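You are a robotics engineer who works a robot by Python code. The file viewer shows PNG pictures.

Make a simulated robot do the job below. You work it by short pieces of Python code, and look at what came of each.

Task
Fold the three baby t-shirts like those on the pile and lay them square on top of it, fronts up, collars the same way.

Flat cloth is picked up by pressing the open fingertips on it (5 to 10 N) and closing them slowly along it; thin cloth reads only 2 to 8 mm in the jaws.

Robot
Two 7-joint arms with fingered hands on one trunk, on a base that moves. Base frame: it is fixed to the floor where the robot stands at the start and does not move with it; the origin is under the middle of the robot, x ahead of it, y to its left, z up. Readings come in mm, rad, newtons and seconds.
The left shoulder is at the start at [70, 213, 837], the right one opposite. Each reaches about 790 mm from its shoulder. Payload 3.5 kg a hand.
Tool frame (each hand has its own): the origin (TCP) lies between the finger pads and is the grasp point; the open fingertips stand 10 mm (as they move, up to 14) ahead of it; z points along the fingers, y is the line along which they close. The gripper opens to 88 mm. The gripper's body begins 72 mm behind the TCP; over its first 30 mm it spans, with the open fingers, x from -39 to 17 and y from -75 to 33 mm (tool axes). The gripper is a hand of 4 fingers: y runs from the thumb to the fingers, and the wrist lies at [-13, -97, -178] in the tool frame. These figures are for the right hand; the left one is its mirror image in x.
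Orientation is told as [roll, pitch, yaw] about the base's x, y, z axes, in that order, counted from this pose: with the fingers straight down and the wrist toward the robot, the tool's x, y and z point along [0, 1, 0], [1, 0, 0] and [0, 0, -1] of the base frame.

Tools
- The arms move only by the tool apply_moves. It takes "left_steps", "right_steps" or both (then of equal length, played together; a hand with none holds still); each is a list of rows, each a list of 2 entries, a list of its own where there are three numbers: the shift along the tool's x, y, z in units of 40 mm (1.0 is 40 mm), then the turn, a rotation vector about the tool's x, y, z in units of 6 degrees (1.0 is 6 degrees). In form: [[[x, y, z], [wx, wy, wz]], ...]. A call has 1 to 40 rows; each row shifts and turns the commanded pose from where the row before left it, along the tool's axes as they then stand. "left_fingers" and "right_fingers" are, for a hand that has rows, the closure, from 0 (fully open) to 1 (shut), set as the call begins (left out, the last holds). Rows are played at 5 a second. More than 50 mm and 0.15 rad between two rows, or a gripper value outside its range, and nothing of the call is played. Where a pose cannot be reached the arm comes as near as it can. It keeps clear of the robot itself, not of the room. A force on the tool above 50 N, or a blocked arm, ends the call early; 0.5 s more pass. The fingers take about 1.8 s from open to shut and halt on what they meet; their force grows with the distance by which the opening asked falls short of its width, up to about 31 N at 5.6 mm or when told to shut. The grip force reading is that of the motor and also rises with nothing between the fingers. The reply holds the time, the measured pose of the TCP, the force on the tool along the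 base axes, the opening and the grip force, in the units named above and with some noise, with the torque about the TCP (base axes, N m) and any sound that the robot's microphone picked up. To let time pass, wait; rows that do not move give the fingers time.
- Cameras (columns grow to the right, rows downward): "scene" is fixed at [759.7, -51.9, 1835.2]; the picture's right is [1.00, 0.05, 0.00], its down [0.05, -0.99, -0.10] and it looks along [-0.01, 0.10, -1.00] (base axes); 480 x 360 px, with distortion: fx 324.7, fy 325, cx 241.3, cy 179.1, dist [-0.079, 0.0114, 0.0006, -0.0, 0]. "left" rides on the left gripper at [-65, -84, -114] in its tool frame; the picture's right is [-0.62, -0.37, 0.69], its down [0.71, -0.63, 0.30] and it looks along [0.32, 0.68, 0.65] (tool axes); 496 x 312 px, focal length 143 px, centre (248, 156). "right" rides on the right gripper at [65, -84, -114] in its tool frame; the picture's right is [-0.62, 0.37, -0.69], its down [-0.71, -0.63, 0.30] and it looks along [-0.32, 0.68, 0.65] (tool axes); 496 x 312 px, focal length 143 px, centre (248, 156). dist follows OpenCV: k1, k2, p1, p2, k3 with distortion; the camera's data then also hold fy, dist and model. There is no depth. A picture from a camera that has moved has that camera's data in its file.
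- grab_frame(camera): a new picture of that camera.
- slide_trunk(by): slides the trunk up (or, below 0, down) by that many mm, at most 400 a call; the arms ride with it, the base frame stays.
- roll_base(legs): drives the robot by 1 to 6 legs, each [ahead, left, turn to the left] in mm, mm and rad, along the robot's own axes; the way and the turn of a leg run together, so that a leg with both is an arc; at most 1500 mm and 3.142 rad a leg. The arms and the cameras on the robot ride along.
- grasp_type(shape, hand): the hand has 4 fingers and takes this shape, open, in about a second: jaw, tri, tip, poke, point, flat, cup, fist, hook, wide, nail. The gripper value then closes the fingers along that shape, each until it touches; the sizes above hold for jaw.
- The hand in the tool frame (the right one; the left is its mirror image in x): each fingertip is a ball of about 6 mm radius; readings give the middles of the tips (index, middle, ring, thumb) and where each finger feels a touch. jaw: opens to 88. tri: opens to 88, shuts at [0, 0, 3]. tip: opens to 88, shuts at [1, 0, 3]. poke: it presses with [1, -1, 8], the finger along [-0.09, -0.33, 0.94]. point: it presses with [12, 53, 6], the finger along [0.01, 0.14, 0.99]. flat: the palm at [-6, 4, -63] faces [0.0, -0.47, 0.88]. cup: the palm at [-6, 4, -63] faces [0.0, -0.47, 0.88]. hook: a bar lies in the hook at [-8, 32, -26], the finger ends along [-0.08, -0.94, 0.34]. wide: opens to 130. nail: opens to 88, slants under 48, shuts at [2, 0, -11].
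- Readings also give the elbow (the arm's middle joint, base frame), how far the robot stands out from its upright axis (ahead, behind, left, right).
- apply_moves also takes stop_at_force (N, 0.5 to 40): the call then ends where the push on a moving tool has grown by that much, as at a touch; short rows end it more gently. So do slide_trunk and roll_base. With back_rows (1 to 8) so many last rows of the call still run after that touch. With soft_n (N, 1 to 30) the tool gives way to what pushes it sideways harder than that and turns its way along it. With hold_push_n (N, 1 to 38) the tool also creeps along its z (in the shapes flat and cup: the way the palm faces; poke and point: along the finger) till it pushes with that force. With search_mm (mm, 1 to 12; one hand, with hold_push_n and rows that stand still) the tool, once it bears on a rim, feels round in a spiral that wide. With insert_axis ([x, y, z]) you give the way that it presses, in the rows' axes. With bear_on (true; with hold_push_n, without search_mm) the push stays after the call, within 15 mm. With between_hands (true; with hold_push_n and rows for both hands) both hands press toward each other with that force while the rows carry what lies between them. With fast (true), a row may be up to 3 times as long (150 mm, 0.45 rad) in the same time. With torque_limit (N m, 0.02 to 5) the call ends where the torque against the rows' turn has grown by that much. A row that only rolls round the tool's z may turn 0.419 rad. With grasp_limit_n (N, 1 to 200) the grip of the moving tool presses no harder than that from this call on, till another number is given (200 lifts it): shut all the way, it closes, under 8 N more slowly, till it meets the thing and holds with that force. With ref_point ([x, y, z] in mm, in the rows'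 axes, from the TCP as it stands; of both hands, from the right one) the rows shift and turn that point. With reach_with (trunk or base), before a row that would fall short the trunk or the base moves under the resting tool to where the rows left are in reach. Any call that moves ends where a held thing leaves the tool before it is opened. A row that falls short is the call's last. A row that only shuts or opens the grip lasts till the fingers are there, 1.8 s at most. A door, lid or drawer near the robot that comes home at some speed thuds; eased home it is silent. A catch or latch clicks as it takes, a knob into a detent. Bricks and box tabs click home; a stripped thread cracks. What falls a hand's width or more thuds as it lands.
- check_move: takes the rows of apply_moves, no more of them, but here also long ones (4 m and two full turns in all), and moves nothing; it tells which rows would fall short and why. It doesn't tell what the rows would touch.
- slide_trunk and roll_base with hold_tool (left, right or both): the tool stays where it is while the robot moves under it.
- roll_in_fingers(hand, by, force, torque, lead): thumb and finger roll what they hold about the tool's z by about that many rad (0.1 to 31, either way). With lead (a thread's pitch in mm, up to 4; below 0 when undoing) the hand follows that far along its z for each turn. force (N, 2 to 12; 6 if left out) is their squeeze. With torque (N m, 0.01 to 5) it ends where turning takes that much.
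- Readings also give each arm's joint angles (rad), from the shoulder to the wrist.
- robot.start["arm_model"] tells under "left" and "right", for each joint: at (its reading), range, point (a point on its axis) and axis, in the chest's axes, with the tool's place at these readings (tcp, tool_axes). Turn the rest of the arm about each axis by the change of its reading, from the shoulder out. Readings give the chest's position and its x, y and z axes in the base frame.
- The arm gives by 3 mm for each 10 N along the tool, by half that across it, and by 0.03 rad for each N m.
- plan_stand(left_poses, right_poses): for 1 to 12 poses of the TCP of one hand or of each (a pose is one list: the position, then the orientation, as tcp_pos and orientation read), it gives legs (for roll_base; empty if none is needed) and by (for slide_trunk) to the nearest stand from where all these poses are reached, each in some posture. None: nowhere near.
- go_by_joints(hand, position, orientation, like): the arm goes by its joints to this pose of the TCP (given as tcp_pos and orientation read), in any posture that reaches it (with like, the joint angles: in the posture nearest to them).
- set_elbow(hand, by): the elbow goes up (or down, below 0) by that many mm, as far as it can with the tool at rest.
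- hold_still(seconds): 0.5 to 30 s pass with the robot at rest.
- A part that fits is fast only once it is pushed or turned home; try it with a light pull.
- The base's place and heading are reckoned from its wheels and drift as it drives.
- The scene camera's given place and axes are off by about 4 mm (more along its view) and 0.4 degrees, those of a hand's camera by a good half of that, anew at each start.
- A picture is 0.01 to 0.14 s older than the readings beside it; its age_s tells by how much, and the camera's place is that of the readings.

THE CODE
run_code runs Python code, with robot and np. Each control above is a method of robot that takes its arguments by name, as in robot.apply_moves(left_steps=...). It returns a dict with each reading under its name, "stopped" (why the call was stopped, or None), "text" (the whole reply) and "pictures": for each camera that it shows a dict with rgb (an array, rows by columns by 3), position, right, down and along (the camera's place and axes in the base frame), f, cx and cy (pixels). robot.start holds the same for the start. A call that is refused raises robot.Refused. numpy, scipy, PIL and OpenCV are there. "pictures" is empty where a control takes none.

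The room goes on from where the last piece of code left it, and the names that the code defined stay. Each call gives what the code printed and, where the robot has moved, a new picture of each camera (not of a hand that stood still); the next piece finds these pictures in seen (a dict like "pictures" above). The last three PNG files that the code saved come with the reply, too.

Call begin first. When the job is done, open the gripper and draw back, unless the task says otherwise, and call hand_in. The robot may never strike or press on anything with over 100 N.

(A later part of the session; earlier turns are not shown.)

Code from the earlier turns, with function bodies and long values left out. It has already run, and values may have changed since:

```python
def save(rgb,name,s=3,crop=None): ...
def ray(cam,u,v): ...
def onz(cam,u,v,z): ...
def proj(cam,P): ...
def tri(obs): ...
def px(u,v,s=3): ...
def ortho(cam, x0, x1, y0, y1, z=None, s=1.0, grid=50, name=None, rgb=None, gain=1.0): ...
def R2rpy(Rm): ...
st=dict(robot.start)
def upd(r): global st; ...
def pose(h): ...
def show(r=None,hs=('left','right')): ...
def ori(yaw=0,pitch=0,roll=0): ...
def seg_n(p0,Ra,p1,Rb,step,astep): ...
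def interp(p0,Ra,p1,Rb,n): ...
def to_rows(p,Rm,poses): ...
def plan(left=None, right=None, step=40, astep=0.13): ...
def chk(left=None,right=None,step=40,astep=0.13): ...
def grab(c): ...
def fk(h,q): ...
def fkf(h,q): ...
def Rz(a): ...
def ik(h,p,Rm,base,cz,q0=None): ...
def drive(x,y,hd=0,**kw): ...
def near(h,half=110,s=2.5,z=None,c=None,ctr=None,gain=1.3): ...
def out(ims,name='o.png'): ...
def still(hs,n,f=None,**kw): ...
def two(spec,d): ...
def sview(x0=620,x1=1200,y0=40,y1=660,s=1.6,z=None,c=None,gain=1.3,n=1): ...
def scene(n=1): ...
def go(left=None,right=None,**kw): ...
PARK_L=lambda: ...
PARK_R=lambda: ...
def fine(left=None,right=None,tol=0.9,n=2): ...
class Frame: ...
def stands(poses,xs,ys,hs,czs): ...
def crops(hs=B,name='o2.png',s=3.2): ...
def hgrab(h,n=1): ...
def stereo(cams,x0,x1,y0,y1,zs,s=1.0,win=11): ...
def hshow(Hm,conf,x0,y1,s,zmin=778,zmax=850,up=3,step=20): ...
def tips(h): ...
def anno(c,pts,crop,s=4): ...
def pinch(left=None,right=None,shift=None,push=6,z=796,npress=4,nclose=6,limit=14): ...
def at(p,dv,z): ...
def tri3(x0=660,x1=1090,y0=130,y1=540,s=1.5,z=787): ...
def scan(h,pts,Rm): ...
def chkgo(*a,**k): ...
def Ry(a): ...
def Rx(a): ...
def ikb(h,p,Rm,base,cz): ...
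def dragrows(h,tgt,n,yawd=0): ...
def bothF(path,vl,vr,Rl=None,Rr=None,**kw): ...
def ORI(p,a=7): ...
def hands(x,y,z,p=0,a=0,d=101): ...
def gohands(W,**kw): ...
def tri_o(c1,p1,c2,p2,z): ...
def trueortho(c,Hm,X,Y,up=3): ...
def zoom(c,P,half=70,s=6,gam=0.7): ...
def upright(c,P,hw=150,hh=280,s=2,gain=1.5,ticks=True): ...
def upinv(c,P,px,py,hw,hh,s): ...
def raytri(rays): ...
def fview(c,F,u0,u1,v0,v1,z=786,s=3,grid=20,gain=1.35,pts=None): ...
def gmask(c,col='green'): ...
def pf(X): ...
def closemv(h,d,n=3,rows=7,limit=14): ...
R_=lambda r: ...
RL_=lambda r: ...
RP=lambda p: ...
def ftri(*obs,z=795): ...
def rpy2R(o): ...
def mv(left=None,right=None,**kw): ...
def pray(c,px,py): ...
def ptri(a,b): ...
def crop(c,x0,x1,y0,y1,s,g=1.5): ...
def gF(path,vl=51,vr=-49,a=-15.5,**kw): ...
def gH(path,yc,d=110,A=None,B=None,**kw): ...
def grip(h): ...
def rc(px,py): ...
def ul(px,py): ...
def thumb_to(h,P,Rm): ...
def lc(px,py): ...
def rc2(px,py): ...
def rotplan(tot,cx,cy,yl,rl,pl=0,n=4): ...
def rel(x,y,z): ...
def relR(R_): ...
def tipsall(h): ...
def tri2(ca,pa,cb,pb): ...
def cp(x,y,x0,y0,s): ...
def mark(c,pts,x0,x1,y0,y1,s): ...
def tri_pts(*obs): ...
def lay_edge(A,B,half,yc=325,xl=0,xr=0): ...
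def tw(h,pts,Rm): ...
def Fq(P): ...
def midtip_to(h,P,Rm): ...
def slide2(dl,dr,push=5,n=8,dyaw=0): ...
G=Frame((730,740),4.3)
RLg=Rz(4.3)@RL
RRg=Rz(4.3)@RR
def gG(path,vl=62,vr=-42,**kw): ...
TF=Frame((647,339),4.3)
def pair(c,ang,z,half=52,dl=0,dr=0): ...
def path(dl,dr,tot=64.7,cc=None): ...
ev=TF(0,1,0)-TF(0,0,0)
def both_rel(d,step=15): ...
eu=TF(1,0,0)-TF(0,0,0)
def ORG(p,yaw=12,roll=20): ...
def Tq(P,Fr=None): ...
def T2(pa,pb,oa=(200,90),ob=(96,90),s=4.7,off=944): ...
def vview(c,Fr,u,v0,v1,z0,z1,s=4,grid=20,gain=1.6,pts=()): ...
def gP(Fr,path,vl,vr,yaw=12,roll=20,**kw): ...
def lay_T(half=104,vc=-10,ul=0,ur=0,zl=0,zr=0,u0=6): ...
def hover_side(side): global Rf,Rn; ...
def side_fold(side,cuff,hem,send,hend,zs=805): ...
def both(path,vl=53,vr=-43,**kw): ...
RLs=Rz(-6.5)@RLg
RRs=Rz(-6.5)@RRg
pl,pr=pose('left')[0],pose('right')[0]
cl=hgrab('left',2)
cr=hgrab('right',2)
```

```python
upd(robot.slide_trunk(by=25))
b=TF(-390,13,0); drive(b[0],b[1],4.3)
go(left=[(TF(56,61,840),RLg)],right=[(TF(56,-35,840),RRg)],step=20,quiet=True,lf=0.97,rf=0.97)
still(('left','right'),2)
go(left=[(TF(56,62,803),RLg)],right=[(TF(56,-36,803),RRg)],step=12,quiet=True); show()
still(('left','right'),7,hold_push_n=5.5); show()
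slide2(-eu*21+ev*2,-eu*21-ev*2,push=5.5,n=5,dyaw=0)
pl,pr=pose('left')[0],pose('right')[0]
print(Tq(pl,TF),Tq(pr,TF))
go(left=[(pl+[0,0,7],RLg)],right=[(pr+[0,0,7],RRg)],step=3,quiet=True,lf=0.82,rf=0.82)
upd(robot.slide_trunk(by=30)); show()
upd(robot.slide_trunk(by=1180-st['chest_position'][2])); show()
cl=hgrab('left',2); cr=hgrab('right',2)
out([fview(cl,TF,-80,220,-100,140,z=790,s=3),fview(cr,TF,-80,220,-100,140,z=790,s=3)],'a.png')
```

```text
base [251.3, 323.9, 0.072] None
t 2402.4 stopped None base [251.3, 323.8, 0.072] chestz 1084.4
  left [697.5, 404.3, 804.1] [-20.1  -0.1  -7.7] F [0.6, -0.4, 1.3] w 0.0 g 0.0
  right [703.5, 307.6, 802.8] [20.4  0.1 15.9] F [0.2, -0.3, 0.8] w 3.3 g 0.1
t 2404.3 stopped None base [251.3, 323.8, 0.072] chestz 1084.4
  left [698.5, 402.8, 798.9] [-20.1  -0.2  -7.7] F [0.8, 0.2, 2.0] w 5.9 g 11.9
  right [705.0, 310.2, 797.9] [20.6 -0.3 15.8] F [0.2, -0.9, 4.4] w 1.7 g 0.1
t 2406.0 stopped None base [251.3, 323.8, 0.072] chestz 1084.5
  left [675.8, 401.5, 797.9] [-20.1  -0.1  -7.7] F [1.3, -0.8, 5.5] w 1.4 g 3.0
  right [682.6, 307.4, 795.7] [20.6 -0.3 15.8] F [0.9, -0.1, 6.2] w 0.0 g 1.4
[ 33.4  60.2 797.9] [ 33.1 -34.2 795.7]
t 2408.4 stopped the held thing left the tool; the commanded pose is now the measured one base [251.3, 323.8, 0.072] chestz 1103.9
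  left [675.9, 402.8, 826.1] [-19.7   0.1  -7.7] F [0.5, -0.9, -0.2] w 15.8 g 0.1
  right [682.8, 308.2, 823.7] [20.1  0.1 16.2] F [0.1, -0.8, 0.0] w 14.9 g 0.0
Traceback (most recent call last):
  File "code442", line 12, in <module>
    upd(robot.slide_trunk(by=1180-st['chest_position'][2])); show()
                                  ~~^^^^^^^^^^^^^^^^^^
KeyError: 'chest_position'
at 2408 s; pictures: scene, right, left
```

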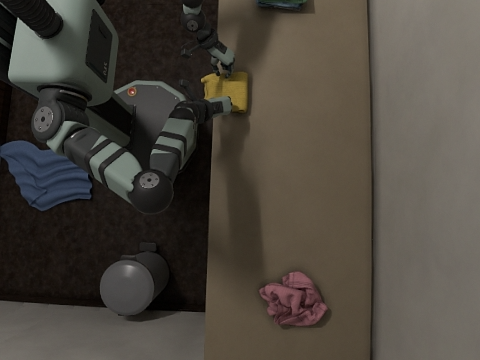

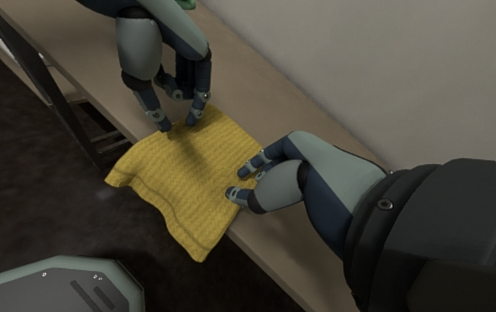

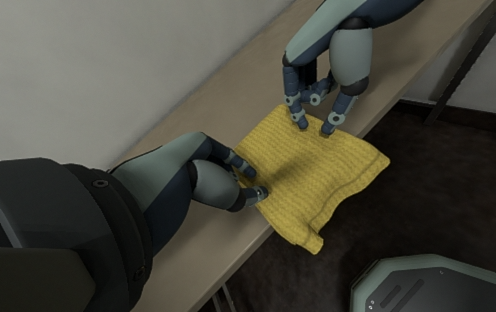

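```python
print([k for k in st if 'chest' in k])
ck=[k for k in st if 'chest' in k][0]; print(st[ck])
upd(robot.slide_trunk(by=76)); show()
cl=hgrab('left',2); cr=hgrab('right',2)
out([fview(cl,TF,-80,220,-100,140,z=790,s=3),fview(cr,TF,-80,220,-100,140,z=790,s=3)],'a.png')
b=TF(-470,13,0); drive(b[0],b[1],4.3)
gP(TF,[(-60,900,-30),(-100,850,-50),(-100,810,-65)],13+55,13-55,step=25,lf=0,rf=0); show()
cl=hgrab('left',2); cr=hgrab('right',2)
out([vview(cl,TF,-35,-90,120,720,840,s=4),vview(cr,TF,-35,-90,120,720,840,s=4)],'b.png')
```

```text
['chest position', 'chest axes']
[256.6, 324.3, 1103.9]
t 2409.8 stopped None base [251.3, 323.8, 0.072] chestz 1179.7
  left [675.4, 403.1, 901.0] [-19.6   0.1  -7.7] F [0.3, -0.1, -0.2] w 16.7 g 0.1
  right [683.7, 308.0, 900.7] [19.9  0.1 16.3] F [-0.8, 1.0, 0.0] w 14.2 g 0.0
base [179.8, 319.4, 0.071] None
t 2414.2 stopped None base [179.9, 319.4, 0.071] chestz 1181.6
  left [541.6, 399.1, 811.0] [  3.9 -62.3 -22. ] F [-0.4, -0.1, 1.0] w 81.1 g 0.1
  right [550.6, 290.2, 809.6] [ -3.7 -62.6  30.7] F [0.4, 0.3, -0.3] w 79.9 g 0.1
at 2414 s; pictures: scene, right, left, a.png, b.png
```

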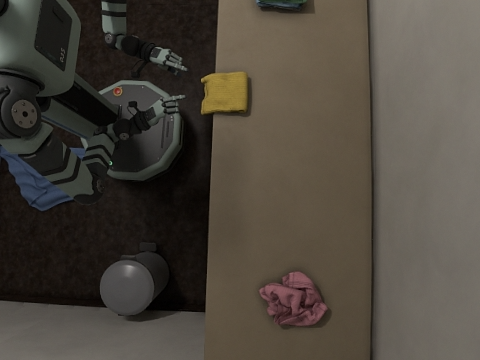

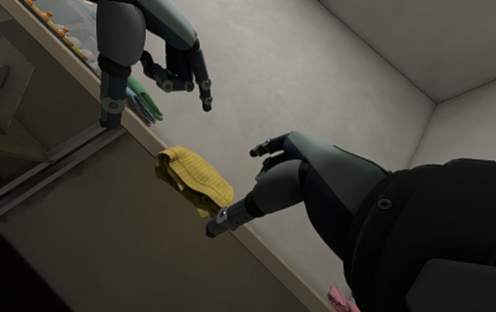

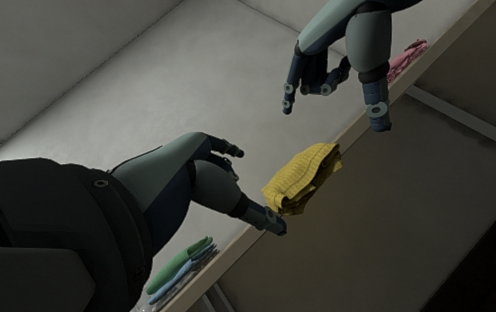

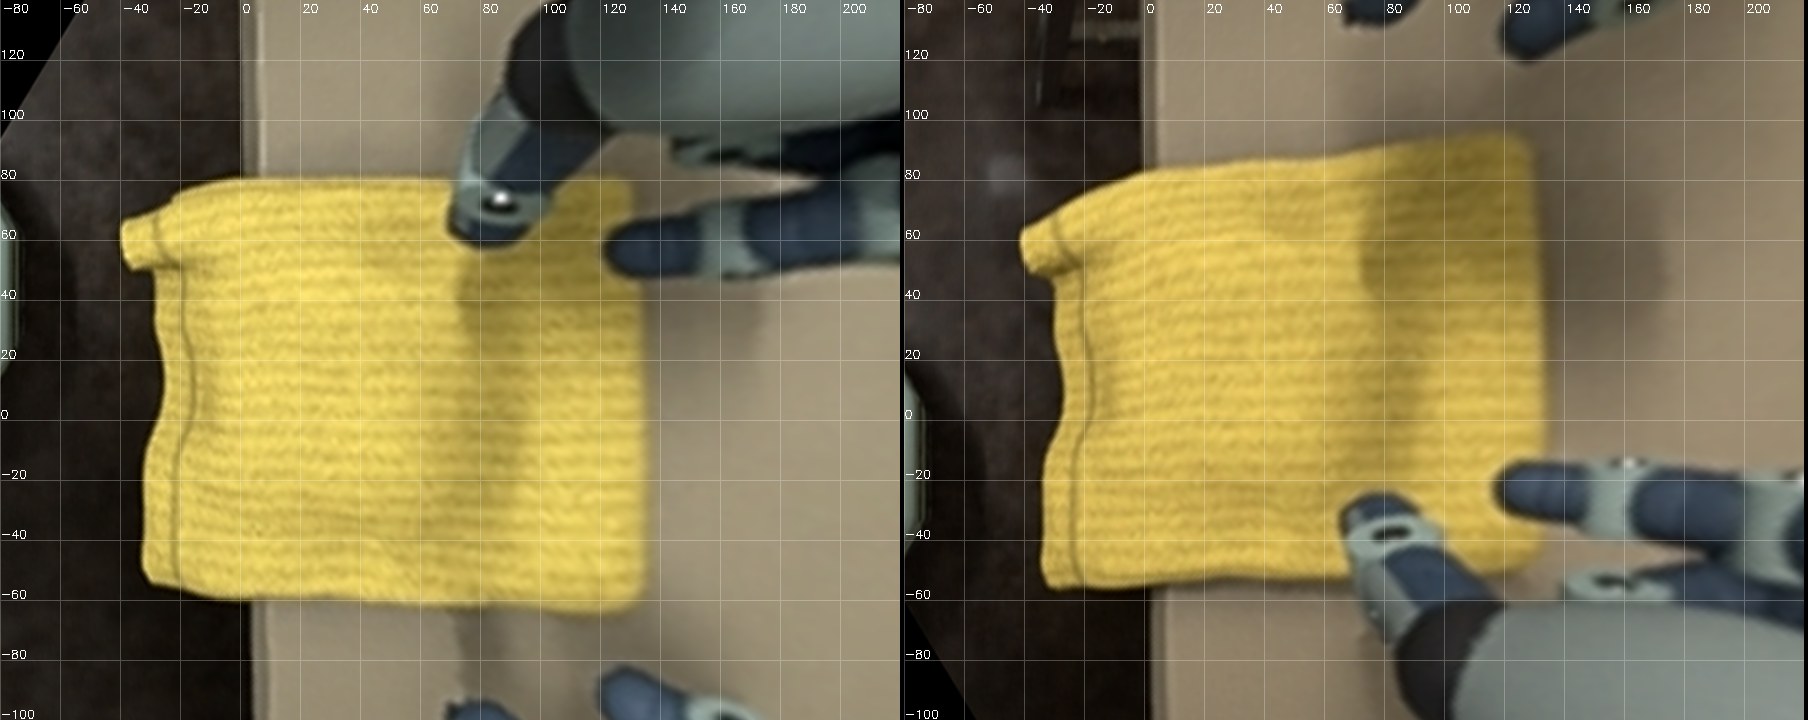

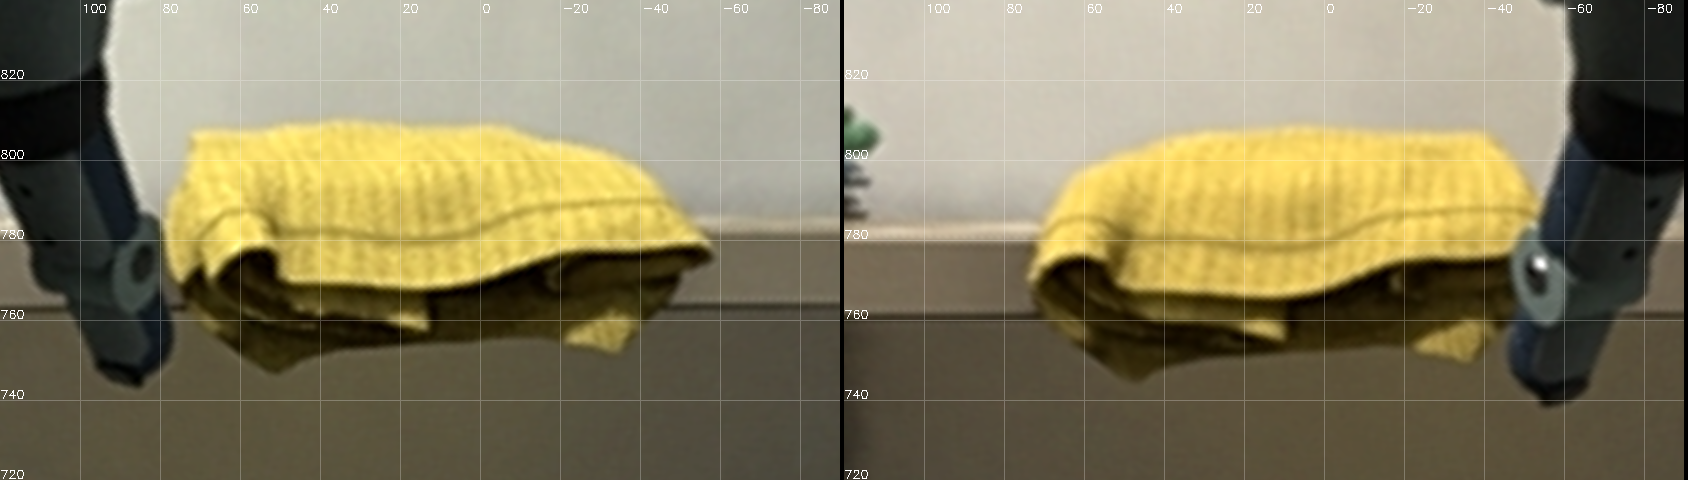

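```python
vc=12
gP(TF,[(-80,777,-80)],vc+48,vc-48,step=15,lf=0,rf=0)
gP(TF,[(-11,777,-80)],vc+48,vc-48,step=10,stop_at_force=3); show()
print([[Tq(p,TF) for p in tips(h)] for h in ('left','right')])
cl=hgrab('left',2); cr=hgrab('right',2)
out([vview(cl,TF,-15,-90,120,710,840,s=4),vview(cr,TF,-15,-90,120,710,840,s=4)],'b.png')
```

```text
t 2421.0 stopped None base [180.0, 319.4, 0.071] chestz 1179.6
  left [633.9, 398.7, 778.4] [ 30.2 -74.4 -47.2] F [-0.7, 0.5, 0.0] w 81.1 g 0.1
  right [639.5, 302.9, 776.5] [-30.4 -74.4  55.8] F [0.2, -0.2, 0.4] w 79.9 g 0.0
[[array([6.00e-01, 4.99e+01, 8.25e+02]), array([-16.2,  71.3, 730.1])], [array([-4.000e-01, -2.310e+01,  8.235e+02]), array([-17.2, -45.8, 728.1])]]
at 2421 s; pictures: scene, right, left, b.png
```

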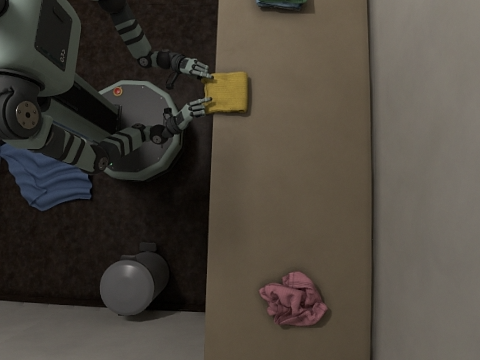

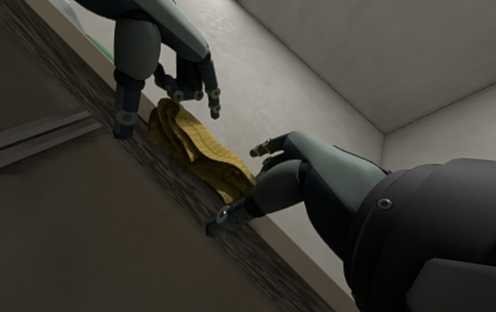

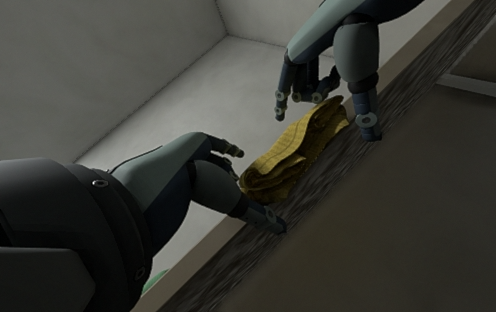

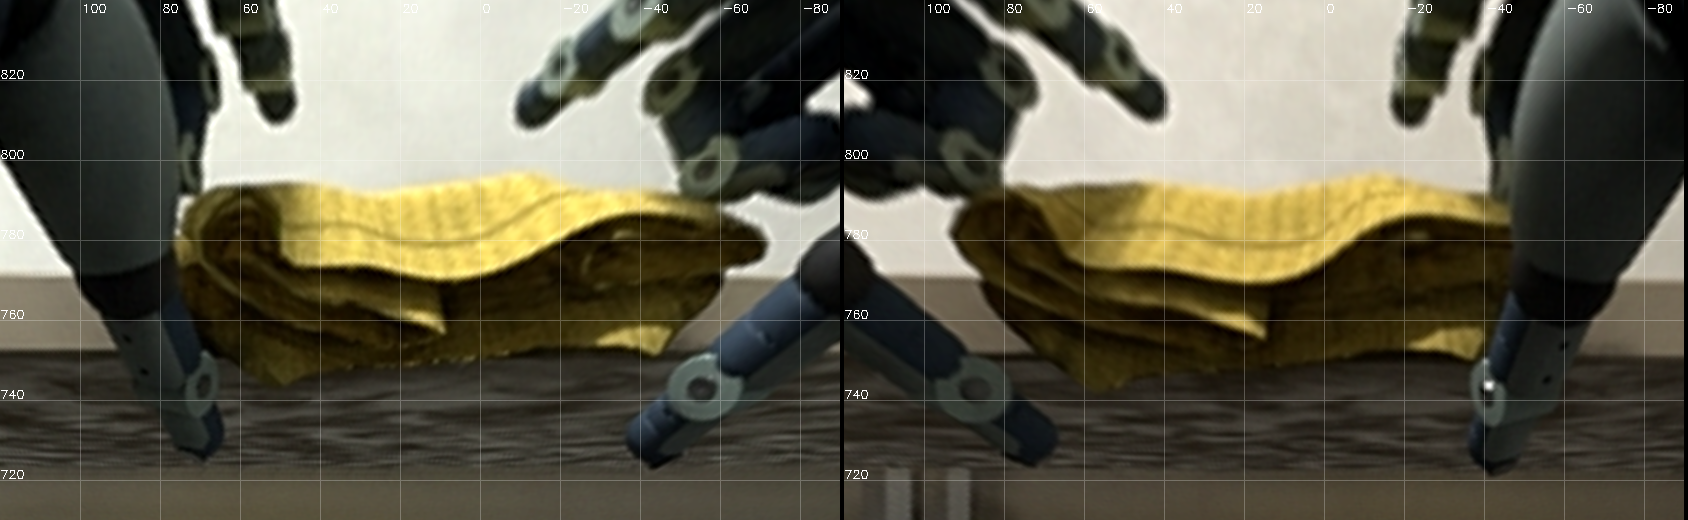

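```python
gP(TF,[(-11,791,-80)],vc+48,vc-48,step=3,lf=0.4,rf=0.4); show()
still(('left','right'),8,f=1.0,grasp_limit_n=12); show()
print([st[h+'_fingertips'][::3] for h in ('left','right')])
gP(TF,[(-6,815,-74),(6,855,-55)],vc+48,vc-48,step=10); show()
print([st[h+'_fingertips'][::3] for h in ('left','right')])
```

```text
t 2424.7 stopped None base [179.9, 319.4, 0.071] chestz 1179.6
  left [630.7, 398.6, 790.9] [ 30.3 -74.4 -46.6] F [0.1, 0.6, 0.1] w 53.8 g 0.1
  right [637.7, 300.7, 791.1] [-30.4 -74.4  55.8] F [-0.5, 0.3, -0.5] w 56.8 g 0.1
t 2428.0 stopped None base [179.9, 319.4, 0.071] chestz 1179.6
  left [630.6, 398.6, 791.1] [ 30.3 -74.5 -46.6] F [0.0, 0.8, 0.9] w 0.0 g 11.4
  right [637.5, 301.1, 791.4] [-30.4 -74.5  55.8] F [0.2, 1.0, 0.5] w 0.1 g 12.1
[[[-0.5, 5.6, 3.5], [-1.5, -11.5, 3.3]], [[0.6, 3.5, 4.1], [-1.4, -11.5, 3.0]]]
t 2430.0 stopped None base [179.9, 319.4, 0.071] chestz 1179.8
  left [649.5, 399.0, 855.7] [ -3.6 -53.3 -16. ] F [-0.3, 0.5, -0.4] w 0.0 g 12.2
  right [657.0, 306.0, 854.2] [  3.8 -53.2  24. ] F [-0.2, 0.4, -1.1] w 0.1 g 12.4
[[[-1.0, 4.2, 4.8], [0.5, -11.2, 2.6]], [[1.7, 3.4, 3.7], [-1.7, -11.7, 3.3]]]
at 2430 s; pictures: scene, right, left
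```

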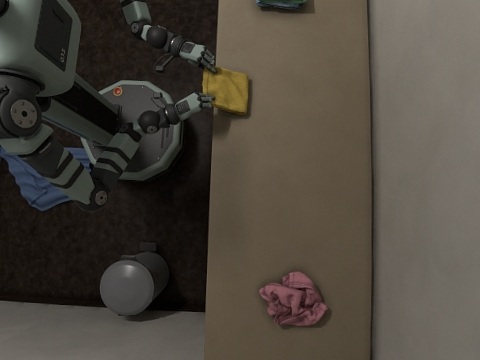

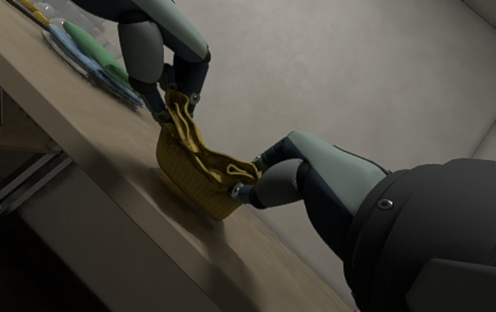

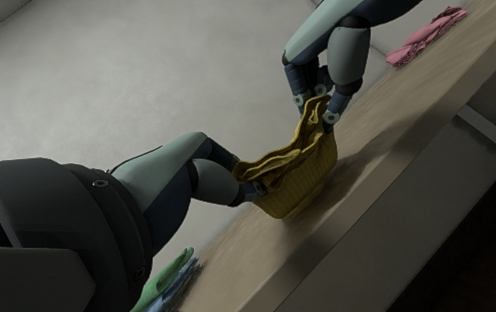

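```python
gP(TF,[(33,900,-35),(58,940,-15),(58,1010,0)],vc+49,vc-49,step=14)
gP(TF,[(58,1040,0)],vc+51,vc-51,step=10); show()
print([st[h+'_fingertips'][::3] for h in ('left','right')])
cl=hgrab('left',2); cr=hgrab('right',2)
out([vview(cl,TF,58,-90,120,880,1080,s=4,gain=2.2),vview(cr,TF,58,-90,120,880,1080,s=4,gain=2.2)],'b.png')
```

```text
t 2438.0 stopped None base [179.9, 319.4, 0.071] chestz 1183.1
  left [700.7, 407.4, 1040.6] [-19.7   0.2  -7.7] F [0.0, -1.0, -0.8] w 0.0 g 12.2
  right [706.4, 305.1, 1041.2] [19.8 -0.1 16.7] F [-0.5, 0.0, 0.5] w 0.1 g 11.9
[[[-1.0, 4.2, 4.8], [0.2, -12.4, 3.4]], [[2.6, 3.4, 3.1], [-1.7, -11.7, 3.3]]]
at 2438 s; pictures: scene, right, left, b.png
```

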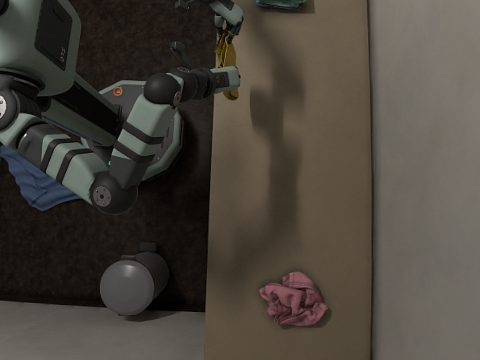

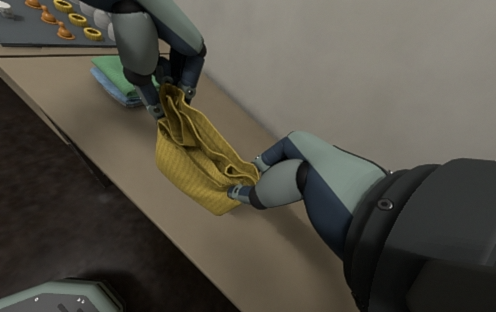

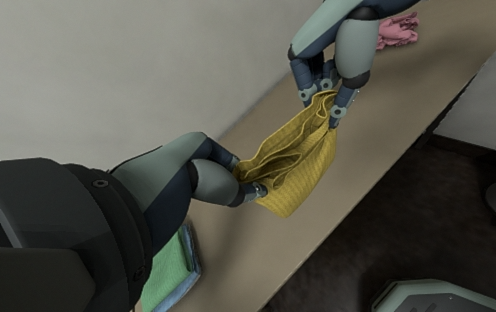

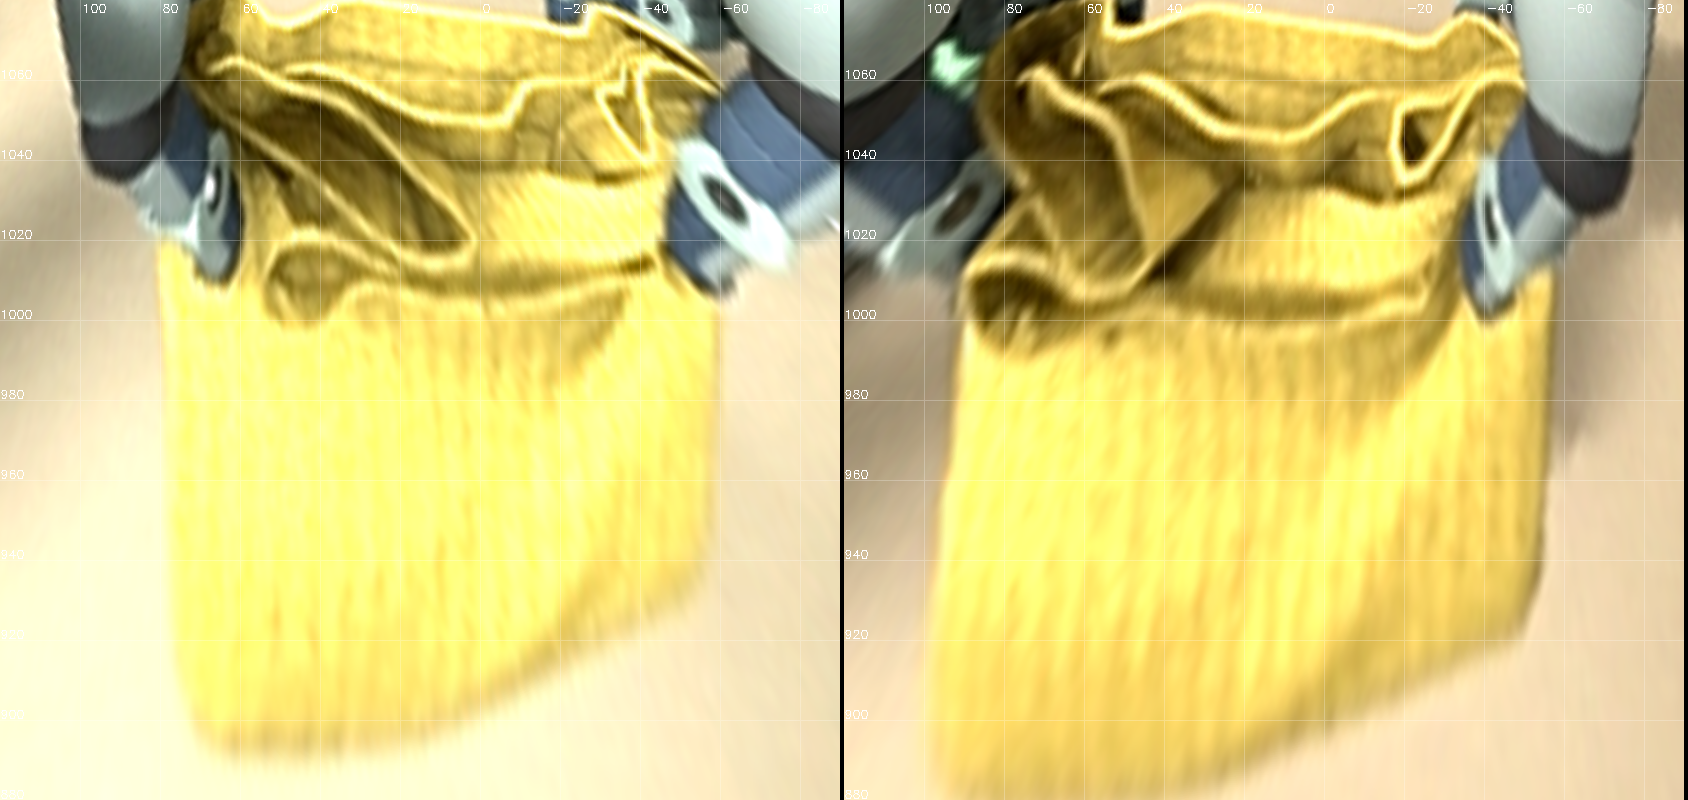

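```python
gP(TF,[(58,1062,0)],vc+51,vc-51,step=10)
b=G(-400,8,0); drive(b[0],b[1],4.3)
upd(robot.slide_trunk(by=-42)); show()
gP(G,[(175,1020,0)],59,-43,step=12); still(('left','right'),3); show()
cl=hgrab('left',2); cr=hgrab('right',2); cs=scene(2)
out([fview(cl,G,-40,240,-120,130,z=835,s=3),fview(cr,G,-40,240,-120,130,z=835,s=3)],'a.png')
out([vview(cl,G,175,-90,120,860,1060,s=4,gain=1.6),vview(cr,G,175,-90,120,860,1060,s=4,gain=1.6)],'b.png')
```

```text
base [329.0, 713.5, 0.071] None
t 2443.0 stopped None base [329.1, 713.5, 0.071] chestz 1143.8
  left [848.1, 805.9, 1020.6] [-20.2  -0.1  -7.7] F [-0.3, -0.6, -0.2] w 0.0 g 11.6
  right [857.3, 705.4, 1021.4] [19.8  0.1 15.9] F [0.0, 0.6, 0.0] w 0.1 g 12.1
t 2445.3 stopped None base [329.0, 713.5, 0.071] chestz 1143.5
  left [901.2, 811.4, 1018.8] [-20.2  -0.1  -7.7] F [-1.0, -1.1, 0.3] w 0.0 g 12.4
  right [908.0, 708.1, 1018.6] [19.9 -0.1 16.5] F [-0.3, 1.8, 0.0] w 0.1 g 12.0
at 2445 s; pictures: scene, right, left, a.png, b.png
```

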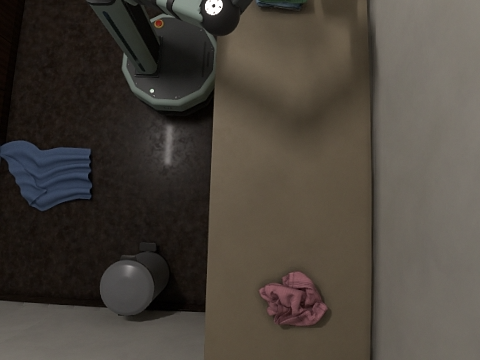

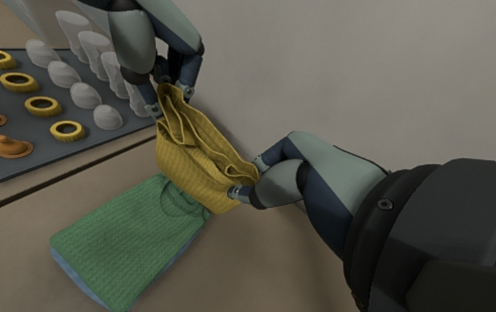

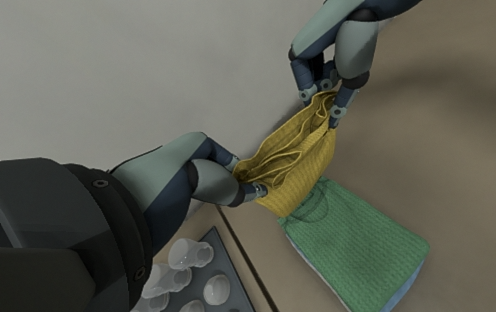

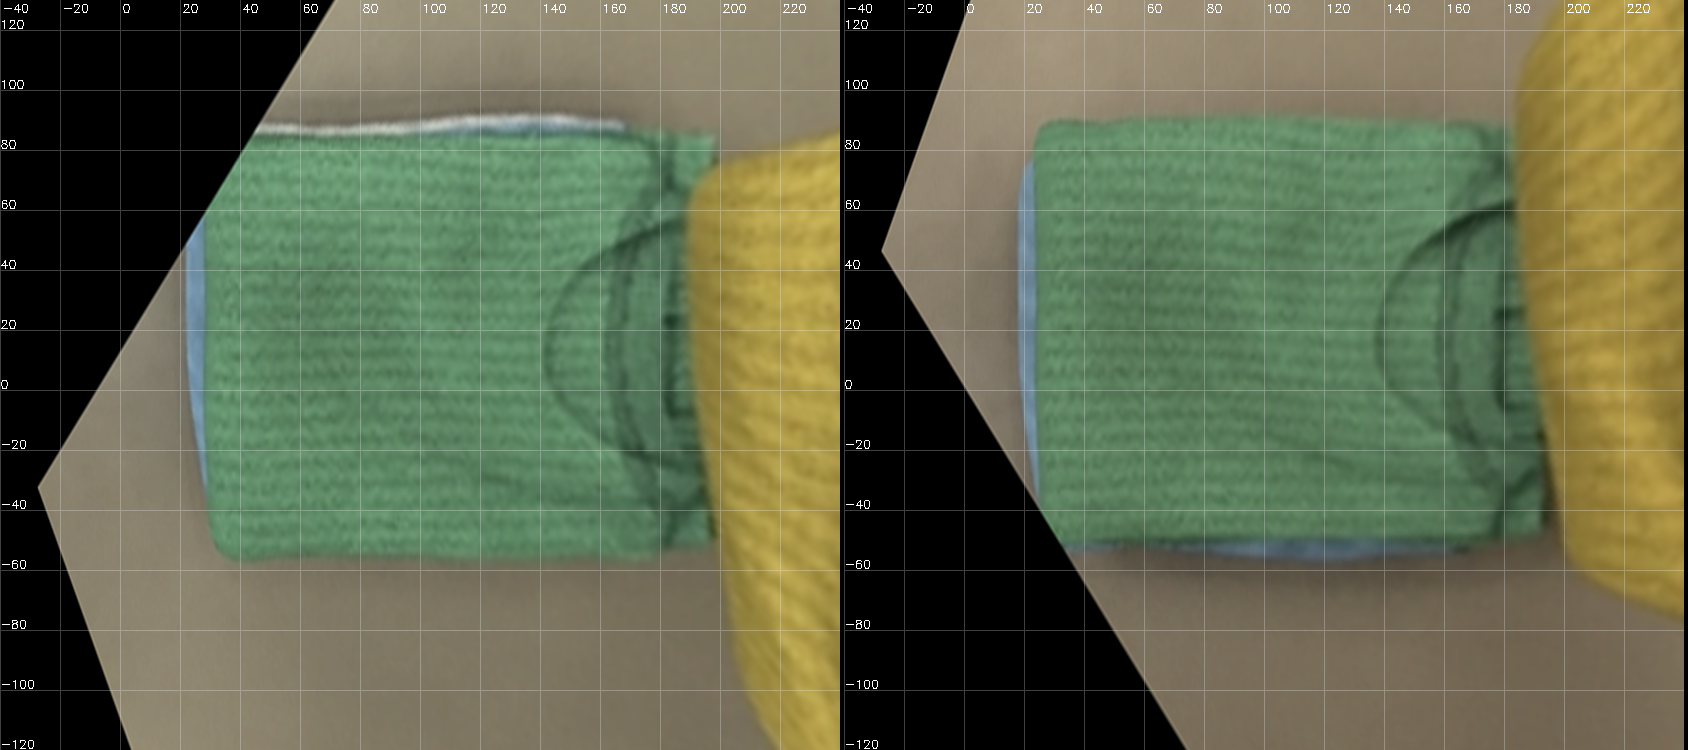

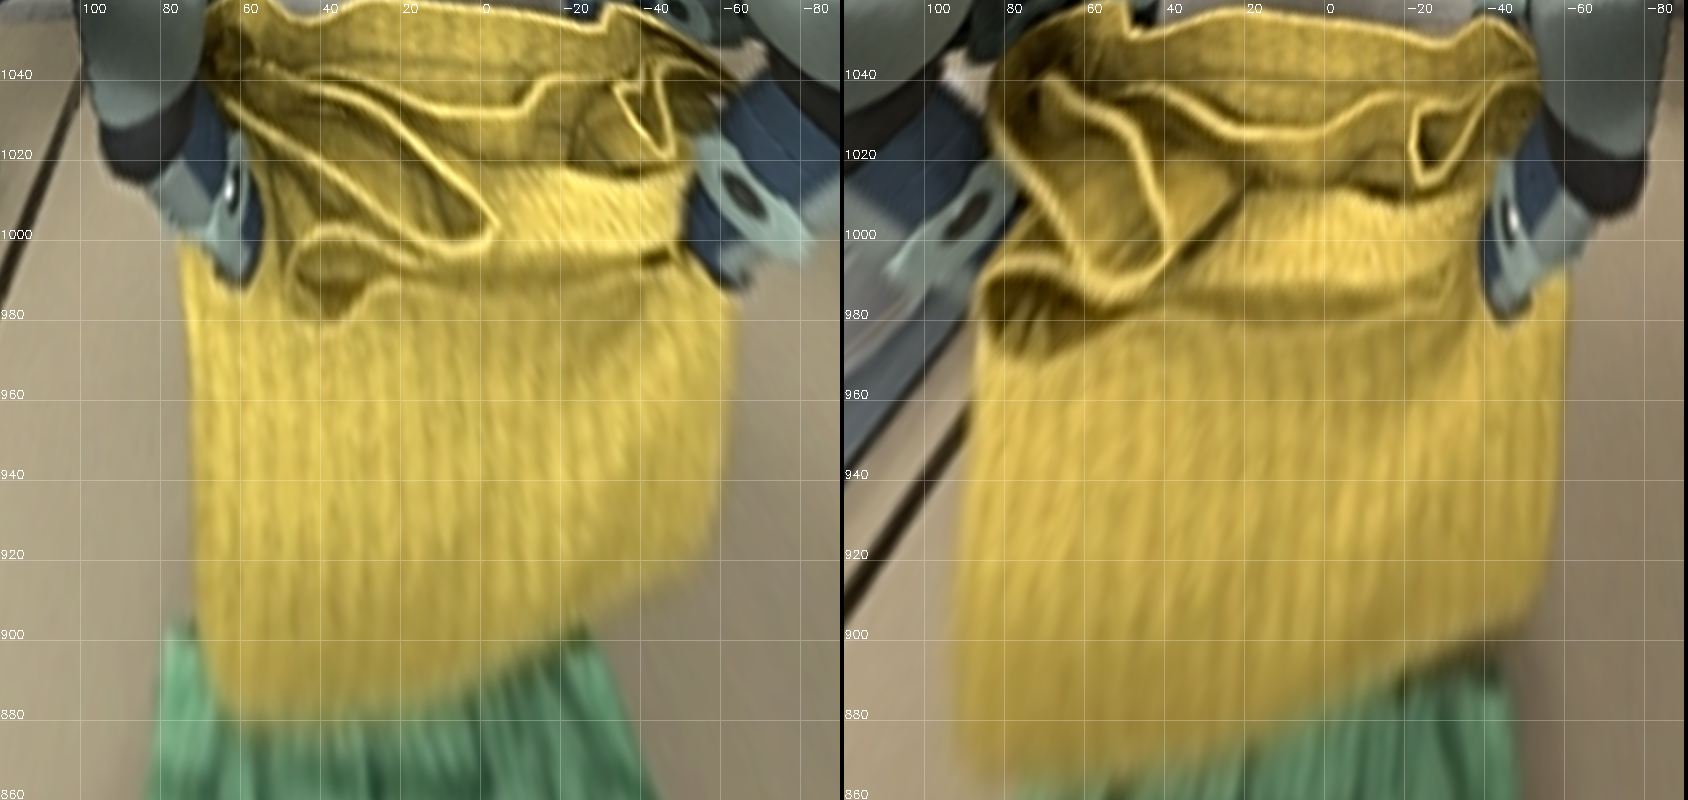

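```python
VL,VR=66,-36
def gP2(path,dl=0,**kw):
    kw.setdefault('quiet',True)
    return go(left=[(G(u+d,VL,z),ORG(p)[0]) for u,z,p,d in path],right=[(G(u-d,VR,z),ORG(p)[1]) for u,z,p,d in path],**kw)
gP2([(70,1020,0,2),(20,1005,0,4),(20,988,3,4)],step=12); still(('left','right'),3); show()
cl=hgrab('left',2); cr=hgrab('right',2)
out([fview(cl,G,-60,220,-120,130,z=842,s=3),fview(cr,G,-60,220,-120,130,z=842,s=3)],'a.png')
```

```text
t 2449.9 stopped None base [329.0, 713.5, 0.071] chestz 1143.6
  left [749.2, 807.8, 988.8] [-20.5   2.9  -7.7] F [0.8, -0.8, -0.5] w 0.0 g 12.1
  right [749.0, 706.9, 988.4] [20.7  3.2 16.3] F [0.4, 1.0, 0.0] w 0.1 g 11.9
at 2450 s; pictures: scene, right, left, a.png
```

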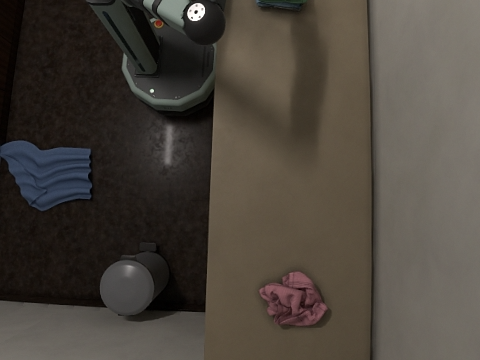

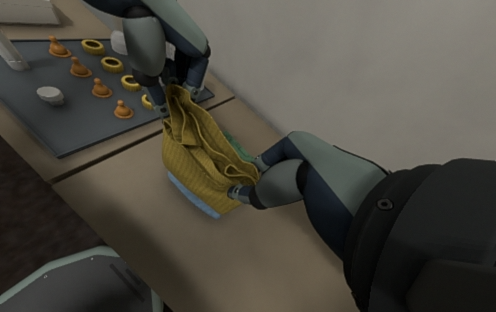

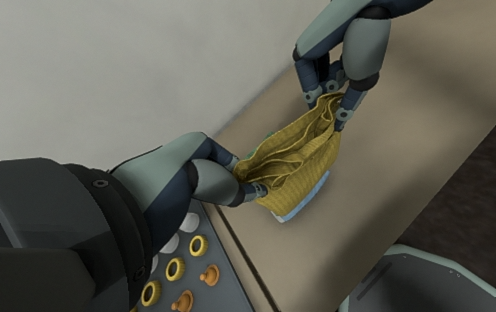

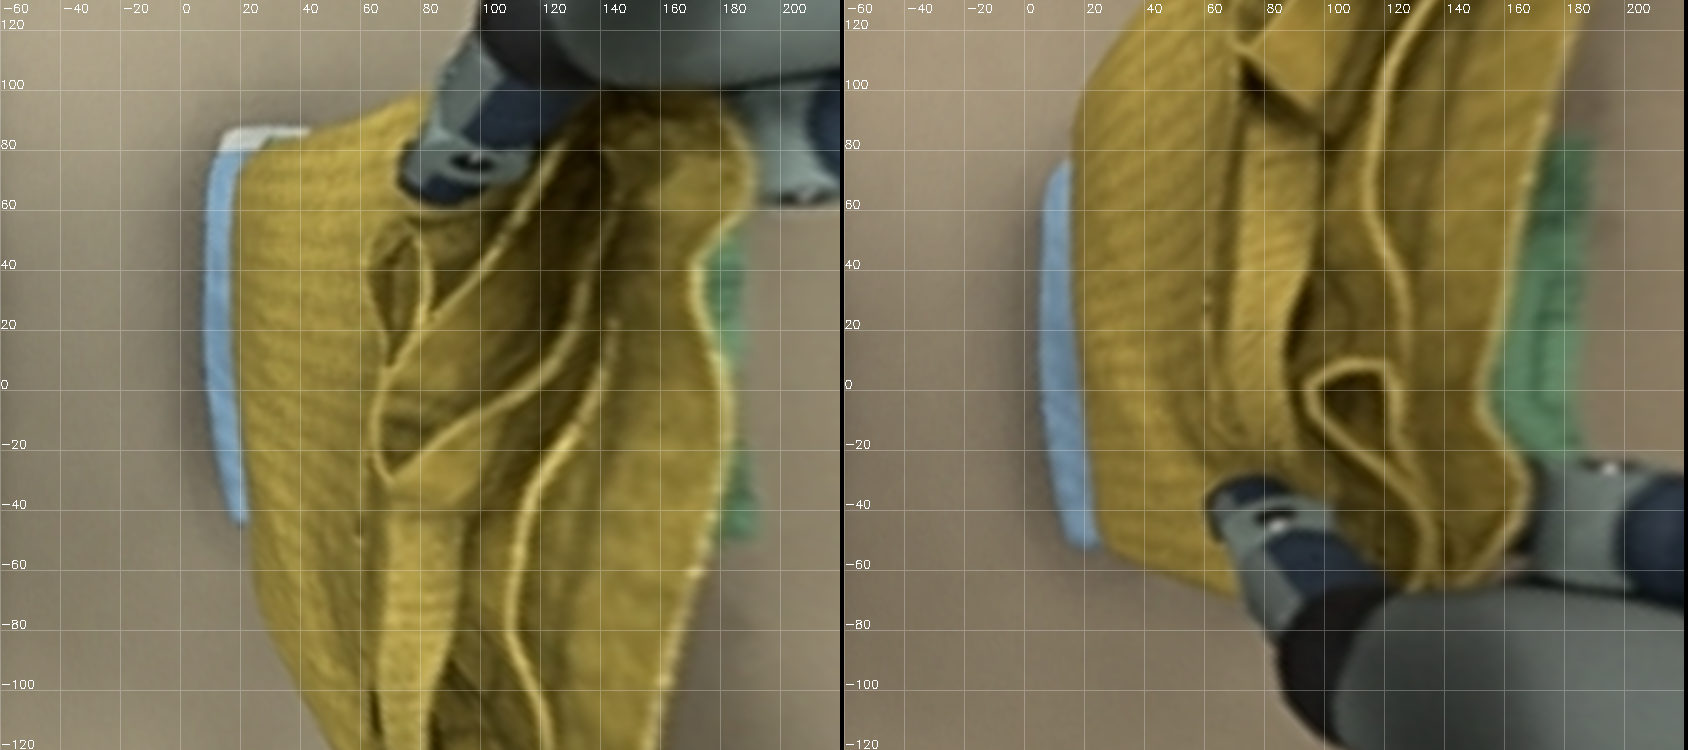

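```python
gP2([(22,976,6,4),(40,970,13,3),(70,955,25,2),(103,930,38,0)],step=10); show()
cl=hgrab('left',2); cr=hgrab('right',2)
out([fview(cl,G,-40,240,-120,130,z=848,s=3),fview(cr,G,-40,240,-120,130,z=848,s=3)],'a.png')
```

```text
t 2453.0 stopped None base [329.1, 713.5, 0.071] chestz 1141.0
  left [827.7, 815.4, 928.7] [-29.2  37.1 -10.8] F [-0.1, -1.2, 0.1] w 0.0 g 11.8
  right [836.2, 712.2, 930.4] [29.  36.9 19.2] F [-0.3, 0.8, 0.0] w 0.1 g 12.1
at 2453 s; pictures: scene, right, left, a.png
```

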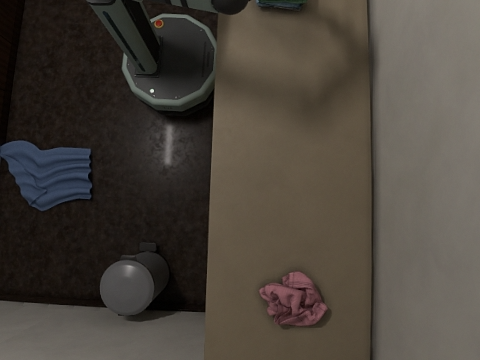

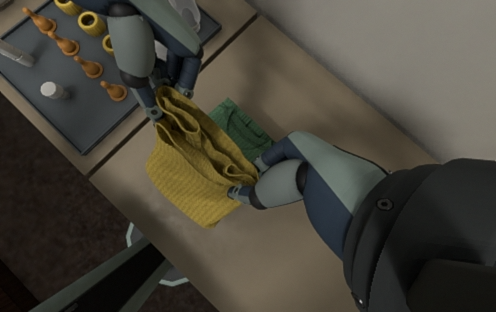

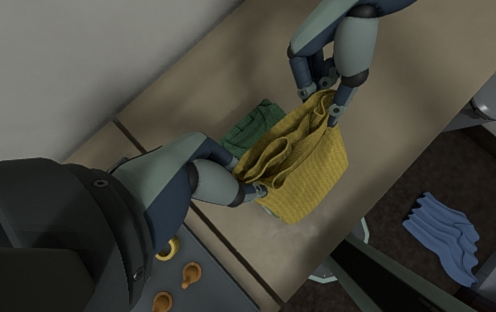

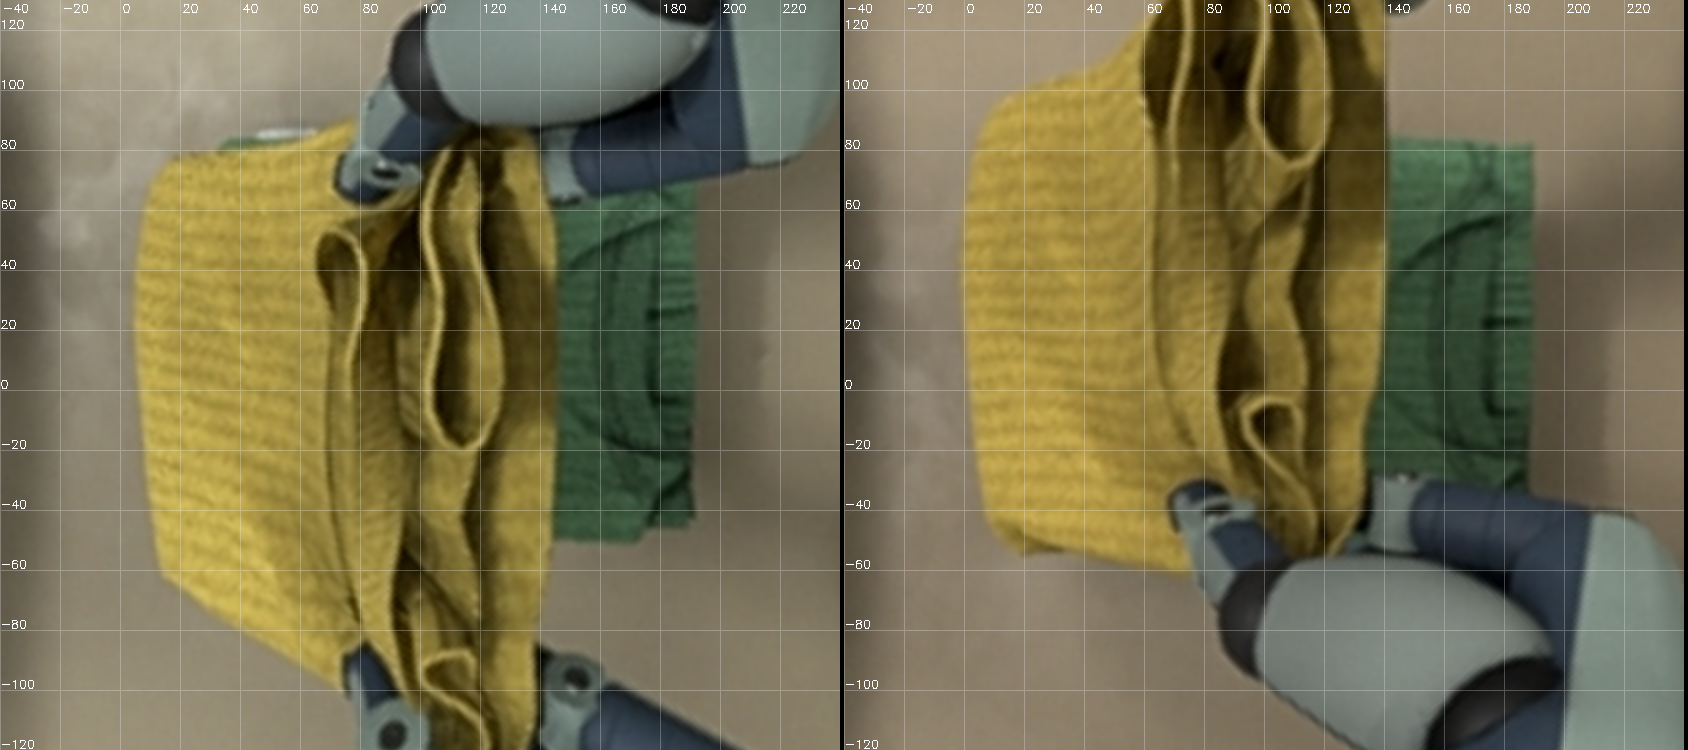

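```python
upd(robot.roll_base(legs=[[35,0,0]],hold_tool='both')); show()
upd(robot.slide_trunk(by=-70,hold_tool='both')); show()
gP2([(130,898,50,0),(148,872,60,0),(153,868,60,0)],step=10); show()
cl=hgrab('left',2); cr=hgrab('right',2)
out([fview(cl,G,-40,240,-120,130,z=850,s=3),fview(cr,G,-40,240,-120,130,z=850,s=3)],'a.png')
```

```text
t 2454.5 stopped None base [365.9, 720.6, 0.07] chestz 1142.0
  left [825.5, 813.6, 930.1] [-29.   37.  -10.7] F [-0.3, 0.0, 0.4] w 0.0 g 11.4
  right [834.8, 711.6, 930.1] [29.  36.7 19.1] F [0.0, 1.3, 0.5] w 0.1 g 12.6
t 2456.3 stopped None base [365.8, 720.6, 0.07] chestz 1074.0
  left [826.7, 814.2, 930.7] [-29.   37.  -10.7] F [-0.2, -0.9, -0.5] w 0.0 g 12.5
  right [835.9, 713.1, 930.2] [29.  36.8 19.1] F [0.2, -0.2, -0.4] w 0.1 g 11.9
t 2458.8 stopped None base [365.8, 720.6, 0.07] chestz 1070.0
  left [876.3, 815.0, 867.9] [-40.3  58.  -19.2] F [-0.4, -0.9, -1.0] w 0.0 g 12.3
  right [885.9, 713.9, 867.9] [39.5 57.8 27.1] F [-0.4, 1.1, 0.7] w 0.1 g 12.2
at 2459 s; pictures: scene, right, left, a.png
```

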